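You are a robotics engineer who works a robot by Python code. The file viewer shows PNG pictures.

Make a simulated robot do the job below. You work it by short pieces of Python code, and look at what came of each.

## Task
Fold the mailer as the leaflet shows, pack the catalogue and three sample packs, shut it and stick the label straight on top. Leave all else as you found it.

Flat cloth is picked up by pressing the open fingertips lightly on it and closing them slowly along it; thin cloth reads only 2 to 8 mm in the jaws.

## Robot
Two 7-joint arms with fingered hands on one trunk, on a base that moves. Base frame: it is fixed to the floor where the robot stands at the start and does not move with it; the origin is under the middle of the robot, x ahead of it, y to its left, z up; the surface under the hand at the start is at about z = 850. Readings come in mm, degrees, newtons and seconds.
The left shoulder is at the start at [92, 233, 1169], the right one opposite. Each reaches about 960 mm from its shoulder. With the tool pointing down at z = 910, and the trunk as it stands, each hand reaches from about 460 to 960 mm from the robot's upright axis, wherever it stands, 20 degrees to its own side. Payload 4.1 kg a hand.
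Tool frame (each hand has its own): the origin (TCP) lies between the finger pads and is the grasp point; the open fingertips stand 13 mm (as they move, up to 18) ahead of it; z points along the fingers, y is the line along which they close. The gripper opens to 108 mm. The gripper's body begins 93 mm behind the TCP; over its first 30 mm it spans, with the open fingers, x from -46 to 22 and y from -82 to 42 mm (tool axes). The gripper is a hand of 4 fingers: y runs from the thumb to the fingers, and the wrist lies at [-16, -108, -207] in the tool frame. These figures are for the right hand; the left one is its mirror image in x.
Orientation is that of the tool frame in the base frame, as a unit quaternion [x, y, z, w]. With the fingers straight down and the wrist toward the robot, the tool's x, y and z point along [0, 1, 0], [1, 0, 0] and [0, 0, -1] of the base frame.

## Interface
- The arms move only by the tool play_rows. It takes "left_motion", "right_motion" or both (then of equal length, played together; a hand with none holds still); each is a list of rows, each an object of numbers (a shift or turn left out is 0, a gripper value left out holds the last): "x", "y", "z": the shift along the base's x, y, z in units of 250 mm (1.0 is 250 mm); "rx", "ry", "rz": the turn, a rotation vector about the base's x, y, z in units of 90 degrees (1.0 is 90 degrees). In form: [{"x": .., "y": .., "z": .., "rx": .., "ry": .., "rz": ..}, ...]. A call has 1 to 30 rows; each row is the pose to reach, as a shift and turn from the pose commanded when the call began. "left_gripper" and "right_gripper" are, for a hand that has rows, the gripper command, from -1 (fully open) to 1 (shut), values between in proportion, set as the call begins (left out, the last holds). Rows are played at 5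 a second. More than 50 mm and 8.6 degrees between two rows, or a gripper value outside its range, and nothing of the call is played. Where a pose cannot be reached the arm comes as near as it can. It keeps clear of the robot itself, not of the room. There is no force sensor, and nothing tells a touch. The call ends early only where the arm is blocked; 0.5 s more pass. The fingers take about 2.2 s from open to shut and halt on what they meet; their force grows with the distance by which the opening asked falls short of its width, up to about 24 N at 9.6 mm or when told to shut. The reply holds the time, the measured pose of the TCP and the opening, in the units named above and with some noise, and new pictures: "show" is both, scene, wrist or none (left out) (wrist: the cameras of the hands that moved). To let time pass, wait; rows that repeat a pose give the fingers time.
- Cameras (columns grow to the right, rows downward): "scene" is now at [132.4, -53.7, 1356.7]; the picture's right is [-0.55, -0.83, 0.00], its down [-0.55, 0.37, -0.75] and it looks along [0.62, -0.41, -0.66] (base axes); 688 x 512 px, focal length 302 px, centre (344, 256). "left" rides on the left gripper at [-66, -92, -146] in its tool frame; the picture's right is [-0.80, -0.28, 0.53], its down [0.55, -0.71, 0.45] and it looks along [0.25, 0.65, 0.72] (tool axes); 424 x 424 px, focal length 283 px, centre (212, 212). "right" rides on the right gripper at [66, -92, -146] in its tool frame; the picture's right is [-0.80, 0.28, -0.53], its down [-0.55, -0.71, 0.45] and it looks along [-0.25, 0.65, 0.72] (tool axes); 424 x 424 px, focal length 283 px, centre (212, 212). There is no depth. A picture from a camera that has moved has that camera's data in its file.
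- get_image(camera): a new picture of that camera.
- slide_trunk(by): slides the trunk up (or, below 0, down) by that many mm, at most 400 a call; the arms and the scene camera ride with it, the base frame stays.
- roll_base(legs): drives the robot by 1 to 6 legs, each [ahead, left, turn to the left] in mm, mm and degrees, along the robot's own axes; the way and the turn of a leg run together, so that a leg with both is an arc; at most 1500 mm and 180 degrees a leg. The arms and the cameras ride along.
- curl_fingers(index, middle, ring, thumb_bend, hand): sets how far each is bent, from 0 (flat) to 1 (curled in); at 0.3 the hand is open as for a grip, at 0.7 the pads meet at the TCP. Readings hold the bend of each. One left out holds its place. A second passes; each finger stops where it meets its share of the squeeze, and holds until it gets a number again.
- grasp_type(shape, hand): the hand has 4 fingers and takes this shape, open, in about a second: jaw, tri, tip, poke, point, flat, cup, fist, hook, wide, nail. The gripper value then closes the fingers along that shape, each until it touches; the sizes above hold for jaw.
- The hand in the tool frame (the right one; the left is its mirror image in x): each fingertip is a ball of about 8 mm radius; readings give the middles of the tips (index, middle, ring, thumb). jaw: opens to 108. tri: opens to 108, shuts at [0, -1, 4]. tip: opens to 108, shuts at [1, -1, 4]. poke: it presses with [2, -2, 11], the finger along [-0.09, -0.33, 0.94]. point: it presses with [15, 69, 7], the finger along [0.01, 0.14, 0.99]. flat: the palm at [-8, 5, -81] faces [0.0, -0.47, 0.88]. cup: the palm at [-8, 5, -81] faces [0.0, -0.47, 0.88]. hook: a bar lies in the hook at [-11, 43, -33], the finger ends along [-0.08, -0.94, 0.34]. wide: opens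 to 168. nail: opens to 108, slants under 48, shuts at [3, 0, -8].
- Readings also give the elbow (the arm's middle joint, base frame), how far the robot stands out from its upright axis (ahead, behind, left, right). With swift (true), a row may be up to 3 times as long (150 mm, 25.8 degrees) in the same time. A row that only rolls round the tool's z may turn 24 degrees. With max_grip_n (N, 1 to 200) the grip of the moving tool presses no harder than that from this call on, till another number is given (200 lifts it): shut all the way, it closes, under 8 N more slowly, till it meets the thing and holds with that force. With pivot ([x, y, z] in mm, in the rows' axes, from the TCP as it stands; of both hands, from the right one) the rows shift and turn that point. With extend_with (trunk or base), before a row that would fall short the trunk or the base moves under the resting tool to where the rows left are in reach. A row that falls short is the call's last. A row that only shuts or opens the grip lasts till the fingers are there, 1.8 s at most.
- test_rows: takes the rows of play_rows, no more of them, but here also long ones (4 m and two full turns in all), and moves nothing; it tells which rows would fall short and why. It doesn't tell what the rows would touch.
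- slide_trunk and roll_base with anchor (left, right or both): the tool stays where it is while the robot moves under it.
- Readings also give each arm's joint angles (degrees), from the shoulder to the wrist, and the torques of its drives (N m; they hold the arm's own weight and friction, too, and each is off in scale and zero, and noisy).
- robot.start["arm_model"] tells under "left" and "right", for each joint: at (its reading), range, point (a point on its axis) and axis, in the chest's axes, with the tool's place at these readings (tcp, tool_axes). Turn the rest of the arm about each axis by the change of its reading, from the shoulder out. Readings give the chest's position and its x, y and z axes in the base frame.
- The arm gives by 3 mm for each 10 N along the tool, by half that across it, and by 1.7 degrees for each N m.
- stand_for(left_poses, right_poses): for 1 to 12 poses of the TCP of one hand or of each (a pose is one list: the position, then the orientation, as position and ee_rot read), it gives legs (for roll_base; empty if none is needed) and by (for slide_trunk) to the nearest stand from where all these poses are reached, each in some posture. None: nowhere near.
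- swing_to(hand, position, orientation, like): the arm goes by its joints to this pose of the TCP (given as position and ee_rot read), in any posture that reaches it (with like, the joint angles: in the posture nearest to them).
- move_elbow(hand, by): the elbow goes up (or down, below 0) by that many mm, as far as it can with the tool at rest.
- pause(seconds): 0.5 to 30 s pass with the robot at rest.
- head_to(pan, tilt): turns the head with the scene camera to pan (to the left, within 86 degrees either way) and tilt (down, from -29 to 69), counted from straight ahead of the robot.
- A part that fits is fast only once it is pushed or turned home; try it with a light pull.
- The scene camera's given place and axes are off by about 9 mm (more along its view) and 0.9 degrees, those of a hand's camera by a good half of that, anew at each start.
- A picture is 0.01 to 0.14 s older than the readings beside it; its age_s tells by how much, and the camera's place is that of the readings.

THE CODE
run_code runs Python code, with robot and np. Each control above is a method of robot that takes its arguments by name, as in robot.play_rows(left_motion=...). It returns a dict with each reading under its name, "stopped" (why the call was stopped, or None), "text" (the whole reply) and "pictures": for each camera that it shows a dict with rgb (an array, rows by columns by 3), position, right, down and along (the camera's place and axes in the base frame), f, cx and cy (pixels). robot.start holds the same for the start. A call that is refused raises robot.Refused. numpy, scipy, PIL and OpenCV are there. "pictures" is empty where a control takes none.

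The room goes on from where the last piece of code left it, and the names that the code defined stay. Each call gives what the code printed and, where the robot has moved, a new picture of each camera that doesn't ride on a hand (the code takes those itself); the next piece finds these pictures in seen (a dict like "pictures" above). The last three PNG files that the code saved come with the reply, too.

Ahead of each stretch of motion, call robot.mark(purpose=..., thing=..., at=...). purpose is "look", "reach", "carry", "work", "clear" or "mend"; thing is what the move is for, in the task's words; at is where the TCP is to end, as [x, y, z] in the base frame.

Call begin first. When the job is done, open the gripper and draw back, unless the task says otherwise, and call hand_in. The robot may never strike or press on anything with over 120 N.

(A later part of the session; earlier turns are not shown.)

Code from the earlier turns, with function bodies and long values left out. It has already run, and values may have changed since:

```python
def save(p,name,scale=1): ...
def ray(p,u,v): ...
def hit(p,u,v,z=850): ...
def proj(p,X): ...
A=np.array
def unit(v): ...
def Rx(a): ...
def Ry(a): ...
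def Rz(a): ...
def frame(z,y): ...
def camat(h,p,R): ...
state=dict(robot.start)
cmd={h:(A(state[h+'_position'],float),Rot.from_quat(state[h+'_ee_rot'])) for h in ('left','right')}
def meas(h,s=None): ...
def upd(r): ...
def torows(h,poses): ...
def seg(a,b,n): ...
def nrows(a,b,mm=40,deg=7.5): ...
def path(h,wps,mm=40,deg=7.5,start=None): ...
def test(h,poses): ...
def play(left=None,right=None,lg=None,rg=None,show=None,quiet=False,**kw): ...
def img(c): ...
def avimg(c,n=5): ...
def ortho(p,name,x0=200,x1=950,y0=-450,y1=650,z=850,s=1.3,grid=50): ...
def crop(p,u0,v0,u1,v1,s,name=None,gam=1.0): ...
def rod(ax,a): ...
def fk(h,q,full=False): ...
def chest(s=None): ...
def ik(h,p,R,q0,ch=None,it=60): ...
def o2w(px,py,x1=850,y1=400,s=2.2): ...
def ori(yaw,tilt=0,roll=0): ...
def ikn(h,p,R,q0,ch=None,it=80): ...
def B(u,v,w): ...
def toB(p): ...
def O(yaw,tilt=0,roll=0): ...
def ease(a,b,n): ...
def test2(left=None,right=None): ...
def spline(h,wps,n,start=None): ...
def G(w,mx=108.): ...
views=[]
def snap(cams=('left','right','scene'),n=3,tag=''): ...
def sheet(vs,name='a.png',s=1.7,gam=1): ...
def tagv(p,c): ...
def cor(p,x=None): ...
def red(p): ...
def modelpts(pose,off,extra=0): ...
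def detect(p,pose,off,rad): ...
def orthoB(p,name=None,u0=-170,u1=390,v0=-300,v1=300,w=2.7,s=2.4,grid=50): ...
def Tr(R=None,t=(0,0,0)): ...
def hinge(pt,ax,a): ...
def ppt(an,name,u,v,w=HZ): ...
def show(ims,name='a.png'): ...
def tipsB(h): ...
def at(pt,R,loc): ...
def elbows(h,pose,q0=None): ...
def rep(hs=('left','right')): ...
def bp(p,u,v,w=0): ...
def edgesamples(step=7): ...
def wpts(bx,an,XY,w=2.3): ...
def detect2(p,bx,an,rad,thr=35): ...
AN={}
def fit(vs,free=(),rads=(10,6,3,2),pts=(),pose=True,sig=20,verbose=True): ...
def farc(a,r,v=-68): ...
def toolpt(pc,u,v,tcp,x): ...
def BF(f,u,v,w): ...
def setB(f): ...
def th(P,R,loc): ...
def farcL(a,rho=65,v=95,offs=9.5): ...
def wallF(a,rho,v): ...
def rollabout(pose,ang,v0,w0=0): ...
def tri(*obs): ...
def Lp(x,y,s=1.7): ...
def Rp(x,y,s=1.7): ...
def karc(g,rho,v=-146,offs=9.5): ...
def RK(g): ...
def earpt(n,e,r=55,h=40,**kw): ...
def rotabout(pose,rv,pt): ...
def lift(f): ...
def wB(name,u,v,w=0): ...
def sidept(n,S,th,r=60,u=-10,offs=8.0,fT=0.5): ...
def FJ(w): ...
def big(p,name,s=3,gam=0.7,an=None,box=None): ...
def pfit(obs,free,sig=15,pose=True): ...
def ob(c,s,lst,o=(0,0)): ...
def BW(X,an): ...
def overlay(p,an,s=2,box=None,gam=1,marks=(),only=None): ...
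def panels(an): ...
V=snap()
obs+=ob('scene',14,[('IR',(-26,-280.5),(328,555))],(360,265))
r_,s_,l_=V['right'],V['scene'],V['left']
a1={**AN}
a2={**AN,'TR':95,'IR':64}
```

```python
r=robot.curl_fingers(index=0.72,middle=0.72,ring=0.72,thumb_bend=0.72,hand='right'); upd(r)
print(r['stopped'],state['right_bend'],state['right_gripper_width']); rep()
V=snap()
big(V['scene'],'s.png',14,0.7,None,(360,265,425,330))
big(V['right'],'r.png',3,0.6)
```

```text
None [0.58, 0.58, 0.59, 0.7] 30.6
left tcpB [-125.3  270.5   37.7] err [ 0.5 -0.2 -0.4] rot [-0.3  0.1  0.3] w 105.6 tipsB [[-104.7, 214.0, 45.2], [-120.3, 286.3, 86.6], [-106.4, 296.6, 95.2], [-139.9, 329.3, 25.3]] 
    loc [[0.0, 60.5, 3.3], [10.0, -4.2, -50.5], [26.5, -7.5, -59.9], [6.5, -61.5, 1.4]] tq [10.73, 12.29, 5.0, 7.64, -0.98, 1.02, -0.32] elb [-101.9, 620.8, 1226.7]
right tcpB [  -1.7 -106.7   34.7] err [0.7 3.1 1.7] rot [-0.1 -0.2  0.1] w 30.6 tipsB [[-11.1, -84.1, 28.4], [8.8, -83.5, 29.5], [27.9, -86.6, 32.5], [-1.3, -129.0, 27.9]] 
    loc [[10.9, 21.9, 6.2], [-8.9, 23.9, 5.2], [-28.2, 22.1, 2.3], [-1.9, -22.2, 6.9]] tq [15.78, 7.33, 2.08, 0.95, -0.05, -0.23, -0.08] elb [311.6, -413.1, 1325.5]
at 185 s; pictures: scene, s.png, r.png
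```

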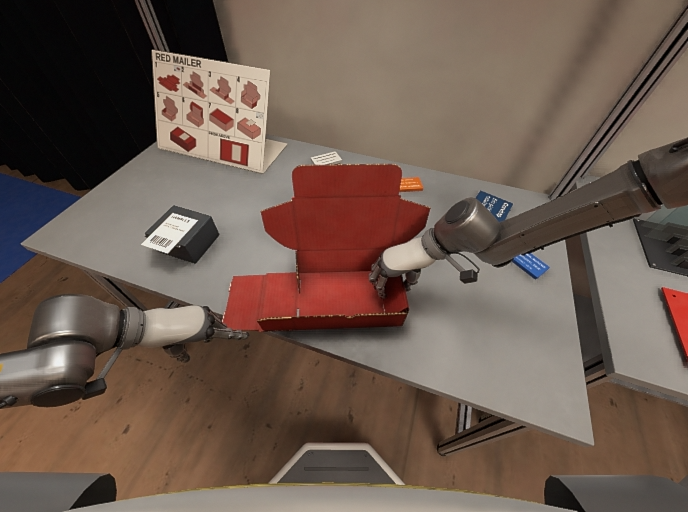

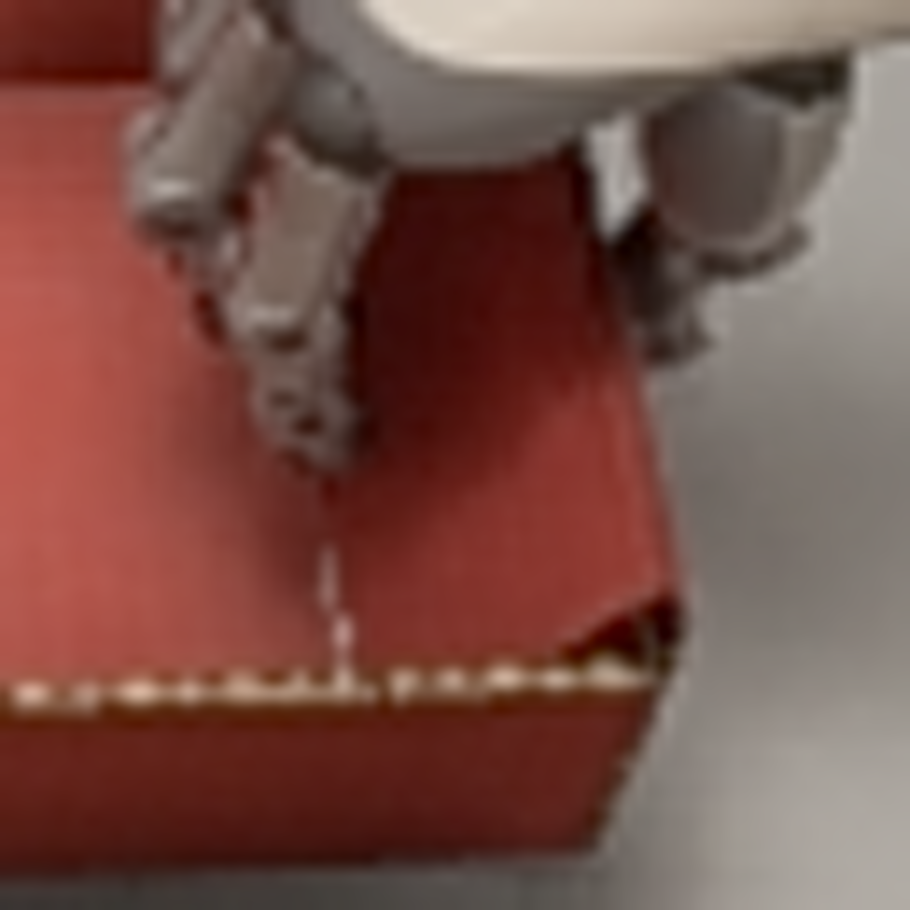

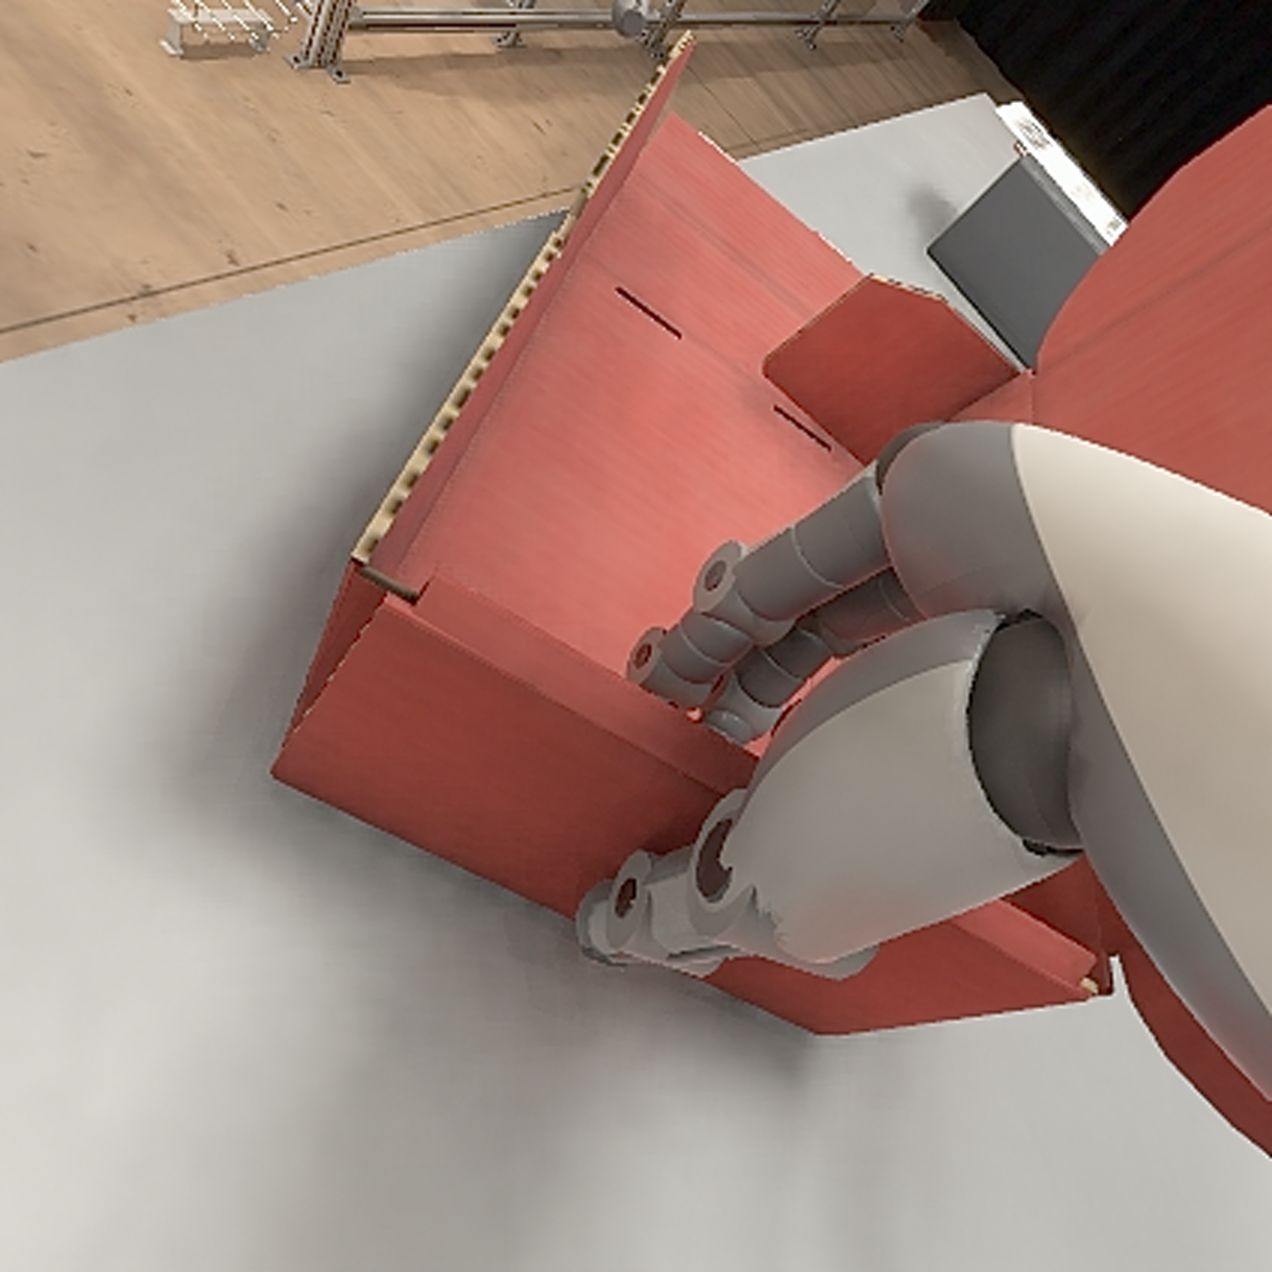

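```python
big(V['left'],'l.png',10,0.55,None,(110,20,230,160))
for i,p in enumerate(views): 
    if p['cam']=='right': print(i,p.get('tag'),toB(p['tcp'][0]).round(),p['tips'][0],end=' | ')
```

```text
1 in1 [   9. -193.  121.] [ 0.  28.9 -6.7] | 4 in2 [-63. -31.  73.] [ 0.  28.9 -6.7] | 7  [-64. -76.   6.] [ 0.  28.9 -6.7] | 10  [-64. -75.   5.] [ 0.  28.9 -6.7] | 12  [-47. -75.   5.] [ 0.  28.9 -6.7] | 14  [-42. -75.  29.] [ 0.  28.9 -6.7] | 17  [-34. -68.  38.] [ 0.  28.9 -6.7] | 20  [-43. -68.   9.] [ 0.  28.9 -6.7] | 22  [-40. -67.  17.] [ 0.  28.9 -6.7] | 25  [   7. -141.   70.] [ 0.1 59.3  3.6] | 28  [ 180. -172.   19.] [ 0.1 59.3  3.6] | 31  [  92. -173.   18.] [ 0.1 59.3  3.6] | 34  [ -2. -15.  11.] [ 0.1 59.3  3.6] | 37  [  0. -14.  14.] [-0.8 63.   1.9] | 40  [  0. -15.  12.] [-0.2 55.   4.6] | 43  [ -0. -14.  12.] [ 0.2 54.7  4.2] | 46  [ -0. -14.  12.] [ 0.2 54.7  4.2] | 49  [ 24. -19.  10.] [-0.1 63.3  3.1] | 52  [ 25. -19.  11.] [ 0.1 62.2  3.3] | 55  [ 271. -195.   99.] [ 0.2 30.6 -6.8] | 58  [ 271. -195.   97.] [ 0.2 30.6 -6.8] | 61  [ 271. -195.   97.] [ 0.2 30.6 -6.8] | 64  [ 236. -185.   16.] [-0.3 30.2 -7.6] | 67  [ 232. -192.   18.] [ 0.  29.4 -8.4] | 70  [ 124. -167.  159.] [ 0.2 29.  -6.7] | 73  [ -25. -143.  164.] [ 0.2 29.  -6.7] | 76  [ -68. -139.  153.] [ 0.  30.2 -7.8] | 79  [  66. -230.   36.] [ 0.6 59.2  3.6] | 82  [  14. -130.   38.] [ 0.  62.6  1.9] | 86  [  24. -182.   42.] [-0.3 61.4  3. ] | 89  [  23. -184.   42.] [-0.3 61.4  3. ] | 92  [  23. -184.   42.] [-0.3 61.4  3. ] | 95  [ -44. -175.   35.] [-0.3 61.4  3. ] | 98  [ -31. -248.   18.] [ 0.  29.8 -8.1] | 101  [   8. -211.   16.] [ 0.  29.8 -8.1] | 104  [ 17. -50. 143.] [ 0.  29.8 -8.1] | 107  [19. -1. 83.] [ 0.  29.8 -8.1] | 110  [   1. -181.  153.] [ 7.9 59.9  4. ] | 113  [ 20. -78.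  76.] [ 9.  32.8  4.1] | 116  [ 14. -84.  95.] [ 7.6 41.9  4. ] | 119  [ 16. -79.  99.] [ 7.6 41.9  4. ] | 122  [ 16. -79.  99.] [ 7.6 41.9  4. ] | 125  [ 15. -80.  66.] [ 7.5 21.6  4.4] | 129  [ 15. -89.  27.] [ 9.3 29.4  4.1] | 132  [ 15. -89.  27.] [ 9.3 10.4  3.8] | 135  [  8. -86.  17.] [9.3 8.7 3.5] | 138  [  8. -87.  16.] [9.3 8.7 3.5] | 141  [  8. -87.  16.] [9.3 8.7 3.5] | 144  [  8. -87.  16.] [ 6.5 12.5  4.5] | 147  [  4. -85.  19.] [ 9.7 10.1  4.3] | 150  [  6. -42. 109.] [ 9.6 43.9  4.4] | 153  [  6. -42. 109.] [ 9.6 43.9  4.4] | 156  [  6. -42. 109.] [ 9.6 43.9  4.4] | 159  [  -1. -108.   30.] [ 8.1 21.5  4.4] | 162  [  -1. -107.   32.] [ 7.5 22.2  4.2] | 165  [  -2. -107.   35.] [10.9 21.9  6.2] |
at 185 s; pictures: l.png
```

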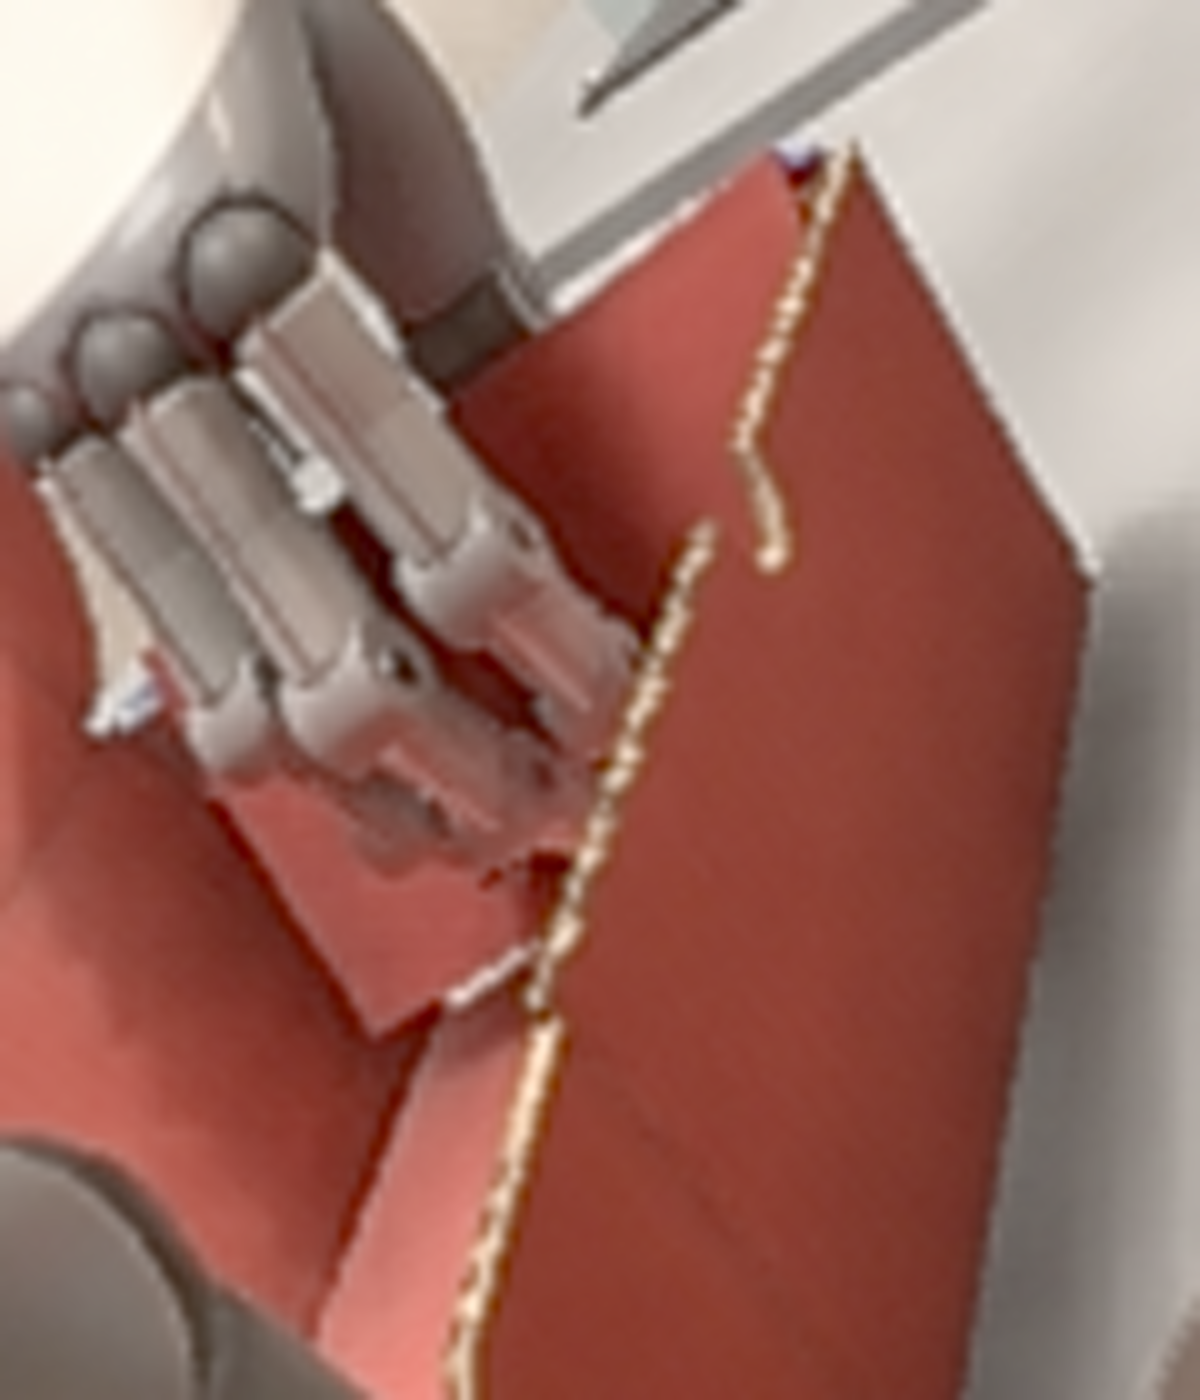

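```python
show([overlay(views[i],None,3,(60,120,260,330),gam=0.6) for i in (129,132)],'a.png')
show([overlay(views[i],None,3,(60,120,260,330),gam=0.6) for i in (138,147)],'b.png')
```

```text
at 185 s; pictures: a.png, b.png
```

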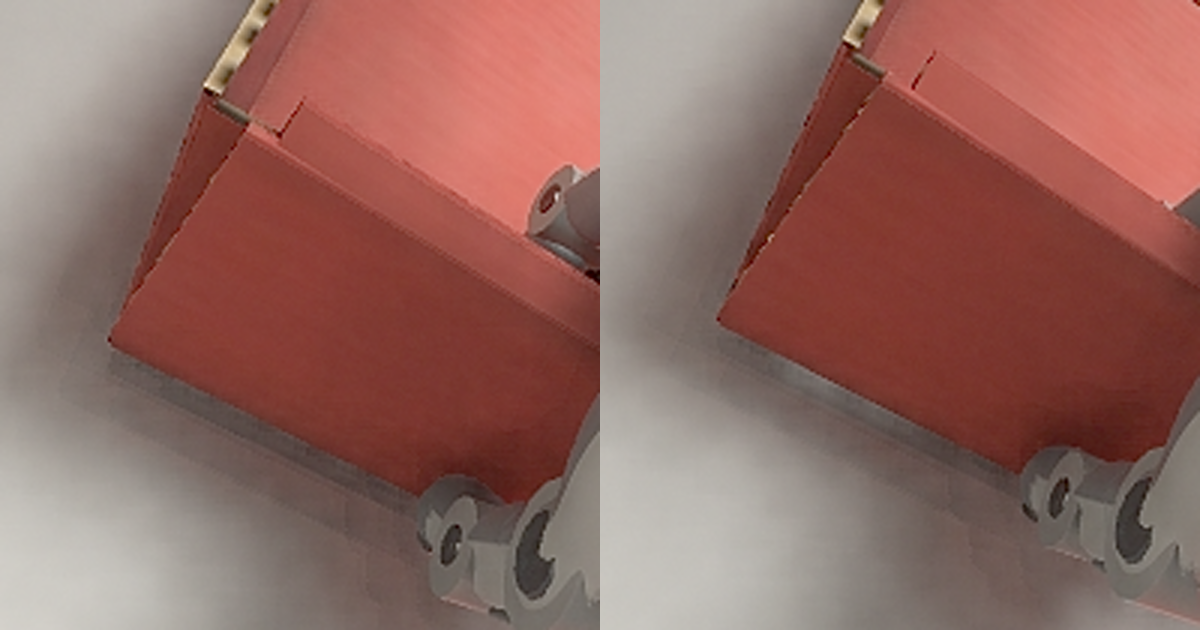

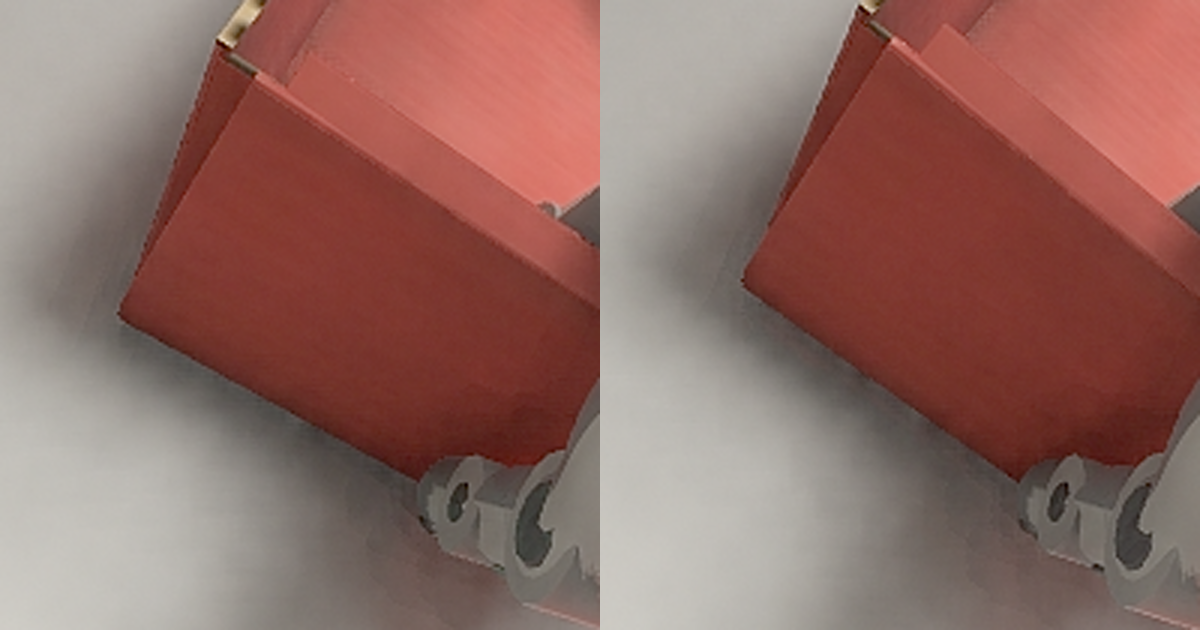

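```python
PK={'left':A([-2,-2,3.]),'right':A([2,-2,3.])}
for yaw,tilt in ((-25,28),(-35,30),(-45,32)):
    LP=O(yaw,tilt)
    tgt=at((-60,-116.5,100),LP,PK['left'])
    w=[(B(-150,215,110),O(-62,16)),(B(-130,40,150),O(-45,24)),at((-72,-105,125),LP,PK['left']),tgt]
    ps=spline('left',w,14)
    print(yaw,tilt,test('left',ps))
    q=A(state['left_joint angles'],float)
    for p in ps: q,er=ik('left',p[0],p[1],q)
    c,C=chest(); print(q.round(),er,(c+C@fk('left',q,True)[2][3]).round())
```

```text
-25 28 left hand would fall short: row 5, 6, 7, 8, 9, 10, 11, 12, 13, 14 (row 5: joint 3, 4 at its end (1 is at the shoulder); short by 16.0 mm and 2.0 degrees; another posture of the arm reaches the last pose; with extend_with the robot looks for a place from which the rows are in reach)
left fingertips at the last pose, as now bent (base frame): [[364.0, -106.0, 980.0], [287.0, -75.0, 997.0], [284.0, -56.0, 1003.0], [261.0, -71.0, 924.0]]
[ 28.   8. -78. 118. -31. -87.  65.] 0.0021861585845056627 [ 89. 275. 941.]
-35 30 left hand would fall short: row 5, 6, 7, 8, 9, 10, 11, 12, 13 (row 5: joint 3, 4 at its end (1 is at the shoulder); short by 16.0 mm and 2.0 degrees; another posture of the arm reaches the last pose; with extend_with the robot looks for a place from which the rows are in reach)
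left fingertips at the last pose, as now bent (base frame): [[360.0, -115.0, 982.0], [289.0, -70.0, 996.0], [289.0, -52.0, 1002.0], [267.0, -63.0, 922.0]]
[ -0.  -5. -59. 120. -29. -62.  23.] 0.0028444440069538817 [-80. 183. 897.]
-45 32 left hand would fall short: row 5, 6, 7, 8, 9, 10, 11 (row 5: joint 3, 4 at its end (1 is at the shoulder); short by 16.0 mm and 2.0 degrees; another posture of the arm reaches the last pose; with extend_with the robot looks for a place from which the rows are in reach)
left fingertips at the last pose, as now bent (base frame): [[354.0, -123.0, 984.0], [292.0, -66.0, 995.0], [295.0, -47.0, 1001.0], [274.0, -57.0, 920.0]]
[ 104.    8. -140.  124.  -14.  -83.  153.] 0.0011672457059438007 [ 297.  184. 1341.]
at 185 s; pictures: scene
```

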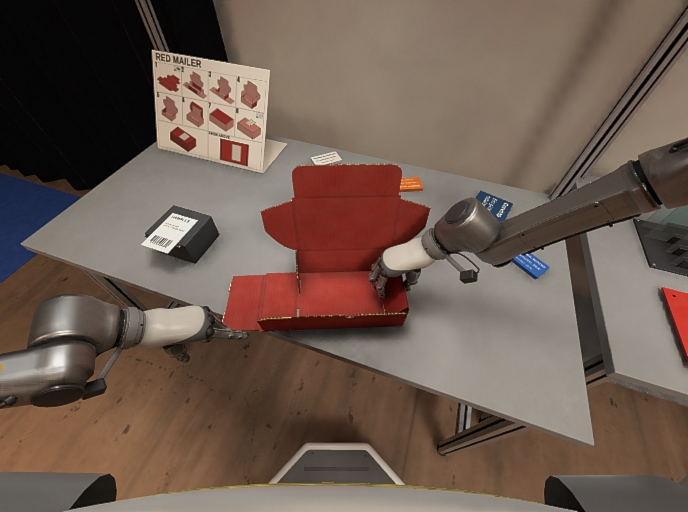

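```python
for yaw,tilt in ((-28,28),(-35,28)):
    LP=O(yaw,tilt)
    tgt=at((-60,-116.5,102),LP,PK['left'])
    w=[(B(-95,255,100),O(-68,8)),(B(-25,160,135),O(-62,10)),(B(-40,10,140),O(-48,18)),at((-66,-100,125),LP,PK['left']),tgt]
    ps=spline('left',w,15)
    print(yaw,tilt,test('left',ps))
    q=A(state['left_joint angles'],float); c,C=chest()
    for p in ps:
        q,er=ik('left',p[0],p[1],q); print(toB(p[0]).round(),q.round(),round(er,1),(c+C@fk('left',q,True)[2][3]).round())
```

```text
-28 28 every row is in reach
left fingertips at the last pose, as now bent (base frame): [[363.0, -109.0, 982.0], [287.0, -74.0, 999.0], [285.0, -55.0, 1005.0], [263.0, -68.0, 926.0]]
[-118.  268.   59.] [ 34.  91. -86. 141.  23. -11.  26.] 0.0 [ -55.  626. 1276.]
[-107.  263.   82.] [  50.   92. -101.  141.   14.  -10.   39.] 0.2 [ -35.  622. 1305.]
[-92. 252. 104.] [  64.   91. -112.  141.    9.  -10.   49.] 0.1 [ -13.  617. 1328.]
[-71. 233. 120.] [  69.   89. -113.  141.   10.  -12.   53.] 0.0 [   9.  612. 1332.]
[-49. 204. 130.] [  71.   84. -110.  140.   12.  -16.   57.] 0.0 [  40.  604. 1324.]
[-29. 170. 134.] [  71.   78. -106.  139.   13.  -22.   62.] 0.0 [  75.  591. 1310.]
[-19. 132. 136.] [  68.   72. -101.  138.   10.  -29.   68.] 0.1 [ 104.  577. 1282.]
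[-19.  94. 136.] [ 65.  66. -97. 139.   6. -39.  73.] 0.1 [ 130.  558. 1249.]
[-26.  55. 137.] [ 63.  58. -95. 139.   2. -49.  78.] 0.0 [ 158.  531. 1214.]
[-38.  15. 139.] [ 61.  50. -94. 140.  -1. -60.  82.] 0.0 [ 186.  495. 1182.]
[-51. -24. 144.] [ 60.  39. -94. 139.  -5. -75.  86.] 0.1 [ 211.  442. 1143.]
[-61. -58. 144.] [ 59.  30. -95. 136.  -9. -87.  89.] 0.1 [ 225.  386. 1110.]
[-65. -85. 138.] [ 57.  22. -96. 131. -13. -94.  91.] 0.0 [ 228.  341. 1084.]
[ -64. -103.  123.] [ 56.  18. -97. 126. -16. -97.  93.] 0.0 [ 224.  316. 1069.]
[ -59. -115.  106.] [ 55.  17. -98. 122. -17. -94.  94.] 0.0 [ 222.  309. 1063.]
-35 28 every row is in reach
left fingertips at the last pose, as now bent (base frame): [[361.0, -116.0, 982.0], [290.0, -71.0, 999.0], [290.0, -52.0, 1005.0], [266.0, -63.0, 926.0]]
[-118.  268.   59.] [ 34.  91. -86. 141.  23. -11.  26.] 0.0 [ -55.  626. 1276.]
[-107.  263.   82.] [  50.   92. -101.  141.   14.  -10.   39.] 0.2 [ -35.  622. 1305.]
[-92. 252. 104.] [  64.   91. -112.  141.    9.  -10.   49.] 0.1 [ -13.  617. 1328.]
[-71. 233. 120.] [  69.   89. -113.  141.   10.  -12.   53.] 0.0 [   9.  612. 1332.]
[-49. 204. 130.] [  71.   84. -110.  140.   12.  -16.   57.] 0.0 [  40.  604. 1324.]
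[-29. 170. 134.] [  71.   78. -106.  139.   13.  -22.   62.] 0.0 [  75.  591. 1310.]
[-19. 132. 136.] [  68.   72. -101.  138.   10.  -29.   68.] 0.1 [ 104.  577. 1282.]
[-19.  94. 136.] [ 65.  66. -97. 139.   6. -39.  73.] 0.1 [ 130.  558. 1249.]
[-26.  55. 137.] [ 63.  58. -95. 139.   2. -49.  78.] 0.0 [ 158.  531. 1214.]
[-38.  15. 140.] [ 61.  50. -94. 140.  -1. -60.  82.] 0.0 [ 186.  494. 1181.]
[-51. -24. 144.] [ 60.  40. -94. 139.  -5. -72.  85.] 0.0 [ 209.  448. 1147.]
[-61. -58. 144.] [ 59.  32. -95. 136.  -9. -81.  87.] 0.0 [ 223.  400. 1117.]
[-65. -85. 138.] [ 58.  25. -96. 132. -13. -87.  89.] 0.0 [ 226.  363. 1093.]
[ -63. -103.  123.] [ 56.  22. -97. 128. -16. -88.  91.] 0.0 [ 223.  341. 1077.]
[ -59. -115.  106.] [ 56.  20. -97. 124. -17. -85.  92.] 0.0 [ 221.  333. 1071.]
at 185 s; pictures: scene
```

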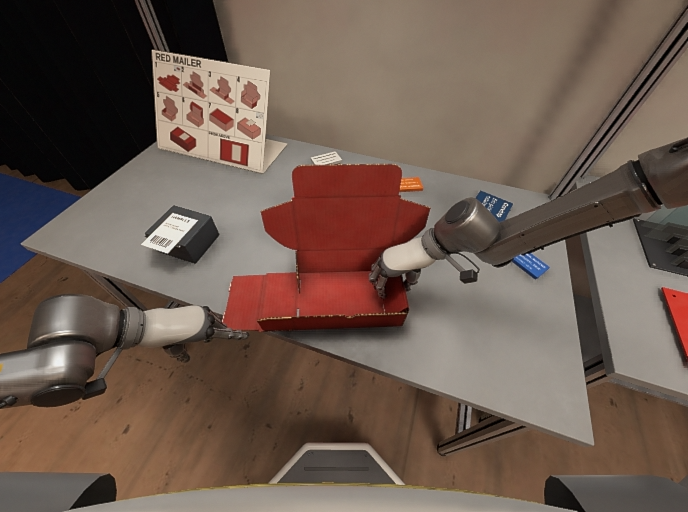

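```python
LP=O(-30,28); RJ=O(86,0)
robot.mark(purpose='mend',thing='top strip of the right wall',at=B(-60,-116,104).round().tolist())
r=robot.grasp_type(shape='poke',hand='left'); upd(r); print(state['left_fingertips'])
PK['left']=A(state['left_fingertips'][0])
tgt=at((-60,-116.5,104),LP,PK['left'])
print('tips at target',[toB(tgt[0]+LP.apply(t)).round() for t in state['left_fingertips']])
w=[(B(-95,255,100),O(-68,8)),(B(-25,160,135),O(-62,10)),(B(-40,10,140),O(-48,18)),at((-66,-100,125),LP,PK['left']),tgt]
ps=spline('left',w,15)
pr=[cmd['right']]*3+spline('right',[(B(14,-101,35),RJ)],6)
test2(ps,pr+[pr[-1]]*6)
```

```text
[[-2.4, 6.9, 4.5], [10.3, -4.2, -49.7], [27.2, -8.3, -53.1], [-5.7, 0.1, -42.4]]
tips at target [array([ -60., -116.,  104.]), array([-84., -88., 147.]), array([-80., -71., 148.]), array([ -86., -105.,  142.])]
every row is in reach
left fingertips at the last pose, as now bent (base frame): [[310.0, -93.0, 954.0], [281.0, -70.0, 997.0], [282.0, -52.0, 998.0], [282.0, -88.0, 992.0]]
right fingertips at the last pose, as now bent (base frame): [[367.0, -44.0, 878.0], [388.0, -40.0, 878.0], [407.0, -39.0, 882.0], [385.0, -85.0, 876.0]]
at 187 s; pictures: scene
```

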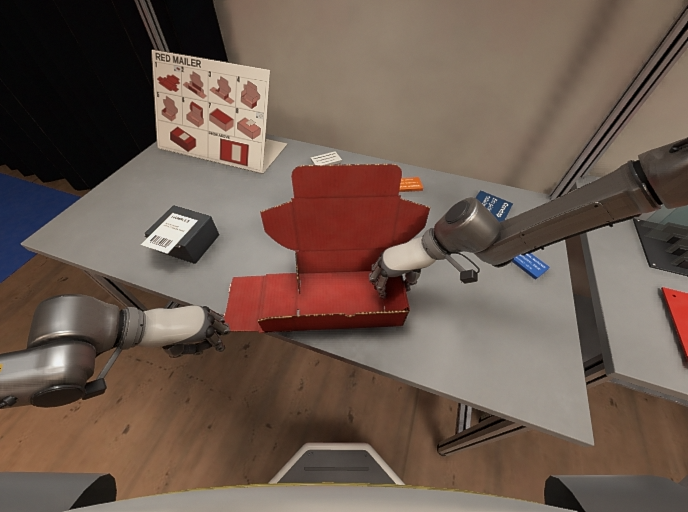

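```python
pr=[cmd['right']]+seg(cmd['right'],(B(0,-102,34),RJ),3)
play(left=ps,right=pr,rg=G(42))
rep()
V=snap()
big(V['scene'],'s.png',5,0.8,None,(200,150,460,360))
big(V['right'],'r.png',3,0.6)
big(V['left'],'l.png',3,0.6)
```

```text
left at [301.7 -88.5 955.2] err [-1.5 -0.7 -0.5] 0.2 w 0.0 q [43.3, 16.7, -90.1, 123.7, -23.5, -89.8, 80.7] elb [164.7, 317.3, 1004.5]
right at [368.4 -66.1 881.3] err [ 1.6  2.6 -3.7] 0.2 w 36.2 q [86.3, 54.8, -127.8, 106.8, -15.1, 10.4, 80.4] elb [312.7, -408.0, 1321.4]
left tcpB [ -67.5 -110.8  104.2] err [-1.6 -0.5 -0.5] rot [-0.1 -0.   0.1] w 0.0 tipsB [[-67.7, -114.7, 102.2], [-87.2, -89.0, 147.1], [-84.8, -69.7, 153.1], [-89.2, -103.8, 141.3]] 
    loc [[-3.5, 0.7, 2.6], [9.0, -4.4, -51.0], [26.9, -8.2, -59.9], [-4.8, -2.2, -43.2]] tq [20.44, -1.69, 5.52, 8.67, -1.67, 0.3, -0.32] elb [164.7, 317.3, 1004.5]
right tcpB [  2.  -99.7  30.3] err [ 2.   2.3 -3.7] rot [-0.1 -0.1 -0. ] w 36.2 tipsB [[-5.2, -75.5, 26.1], [13.5, -74.6, 26.8], [31.5, -77.1, 29.9], [1.4, -125.8, 27.1]] 
    loc [[8.9, 23.7, 4.1], [-9.7, 25.9, 3.5], [-27.9, 24.6, 0.4], [-1.2, -26.1, 3.3]] tq [20.54, 7.71, 6.97, 2.42, 0.21, -0.13, 0.02] elb [312.7, -408.0, 1321.4]
at 191 s; pictures: scene, s.png, r.png, l.png
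```

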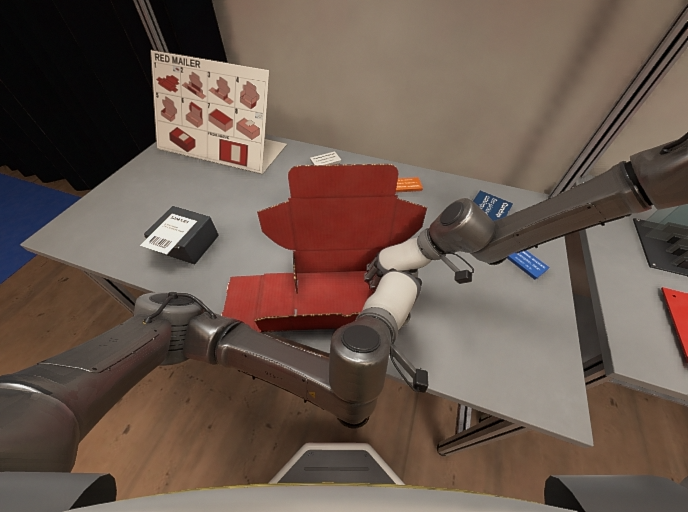

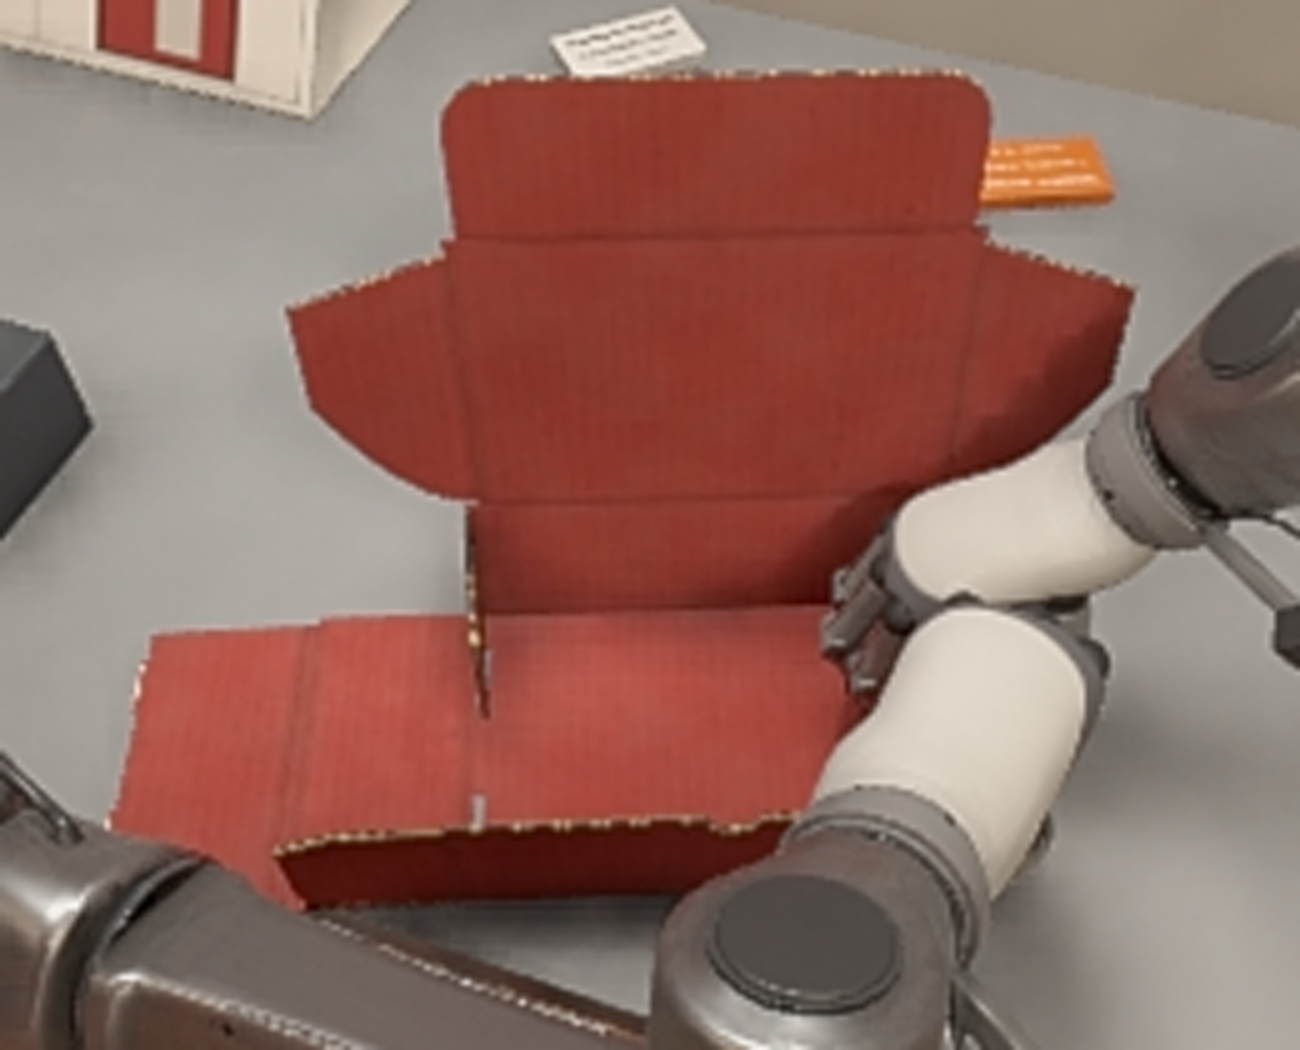

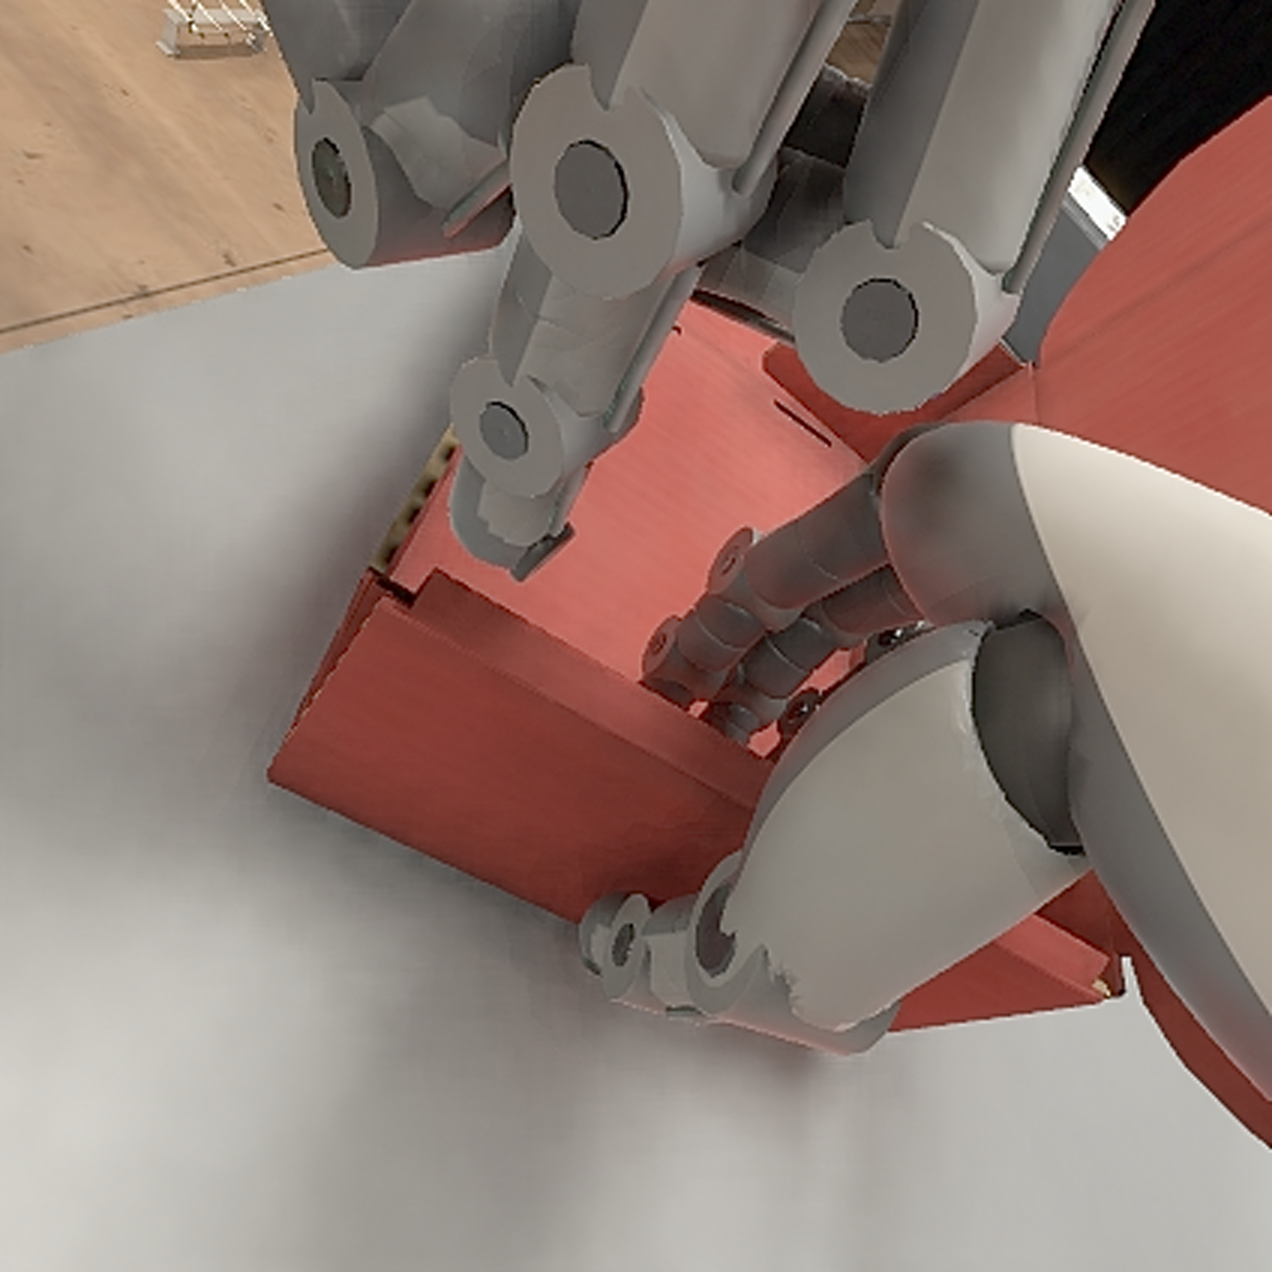

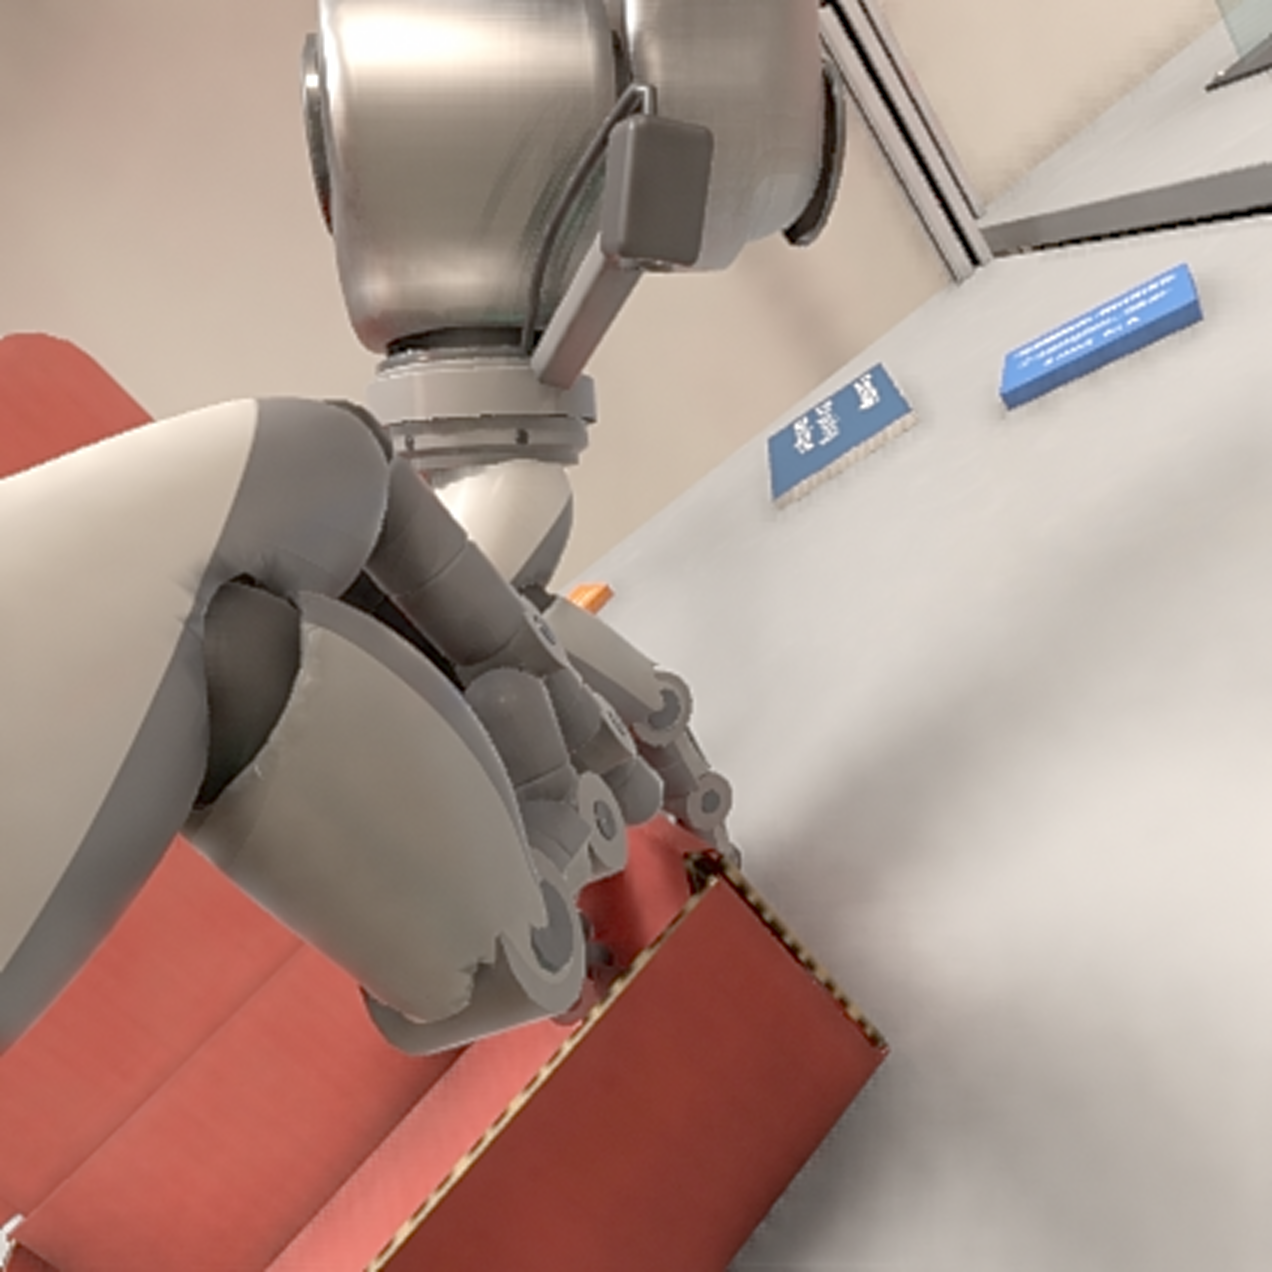

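```python
big(V['left'],'l.png',16,0.5,None,(195,250,265,320))
big(V['right'],'r.png',10,0.6,None,(100,165,190,225))
big(V['right'],'r2.png',10,0.6,None,(325,285,400,350))
```

```text
at 191 s; pictures: l.png, r.png, r2.png
```

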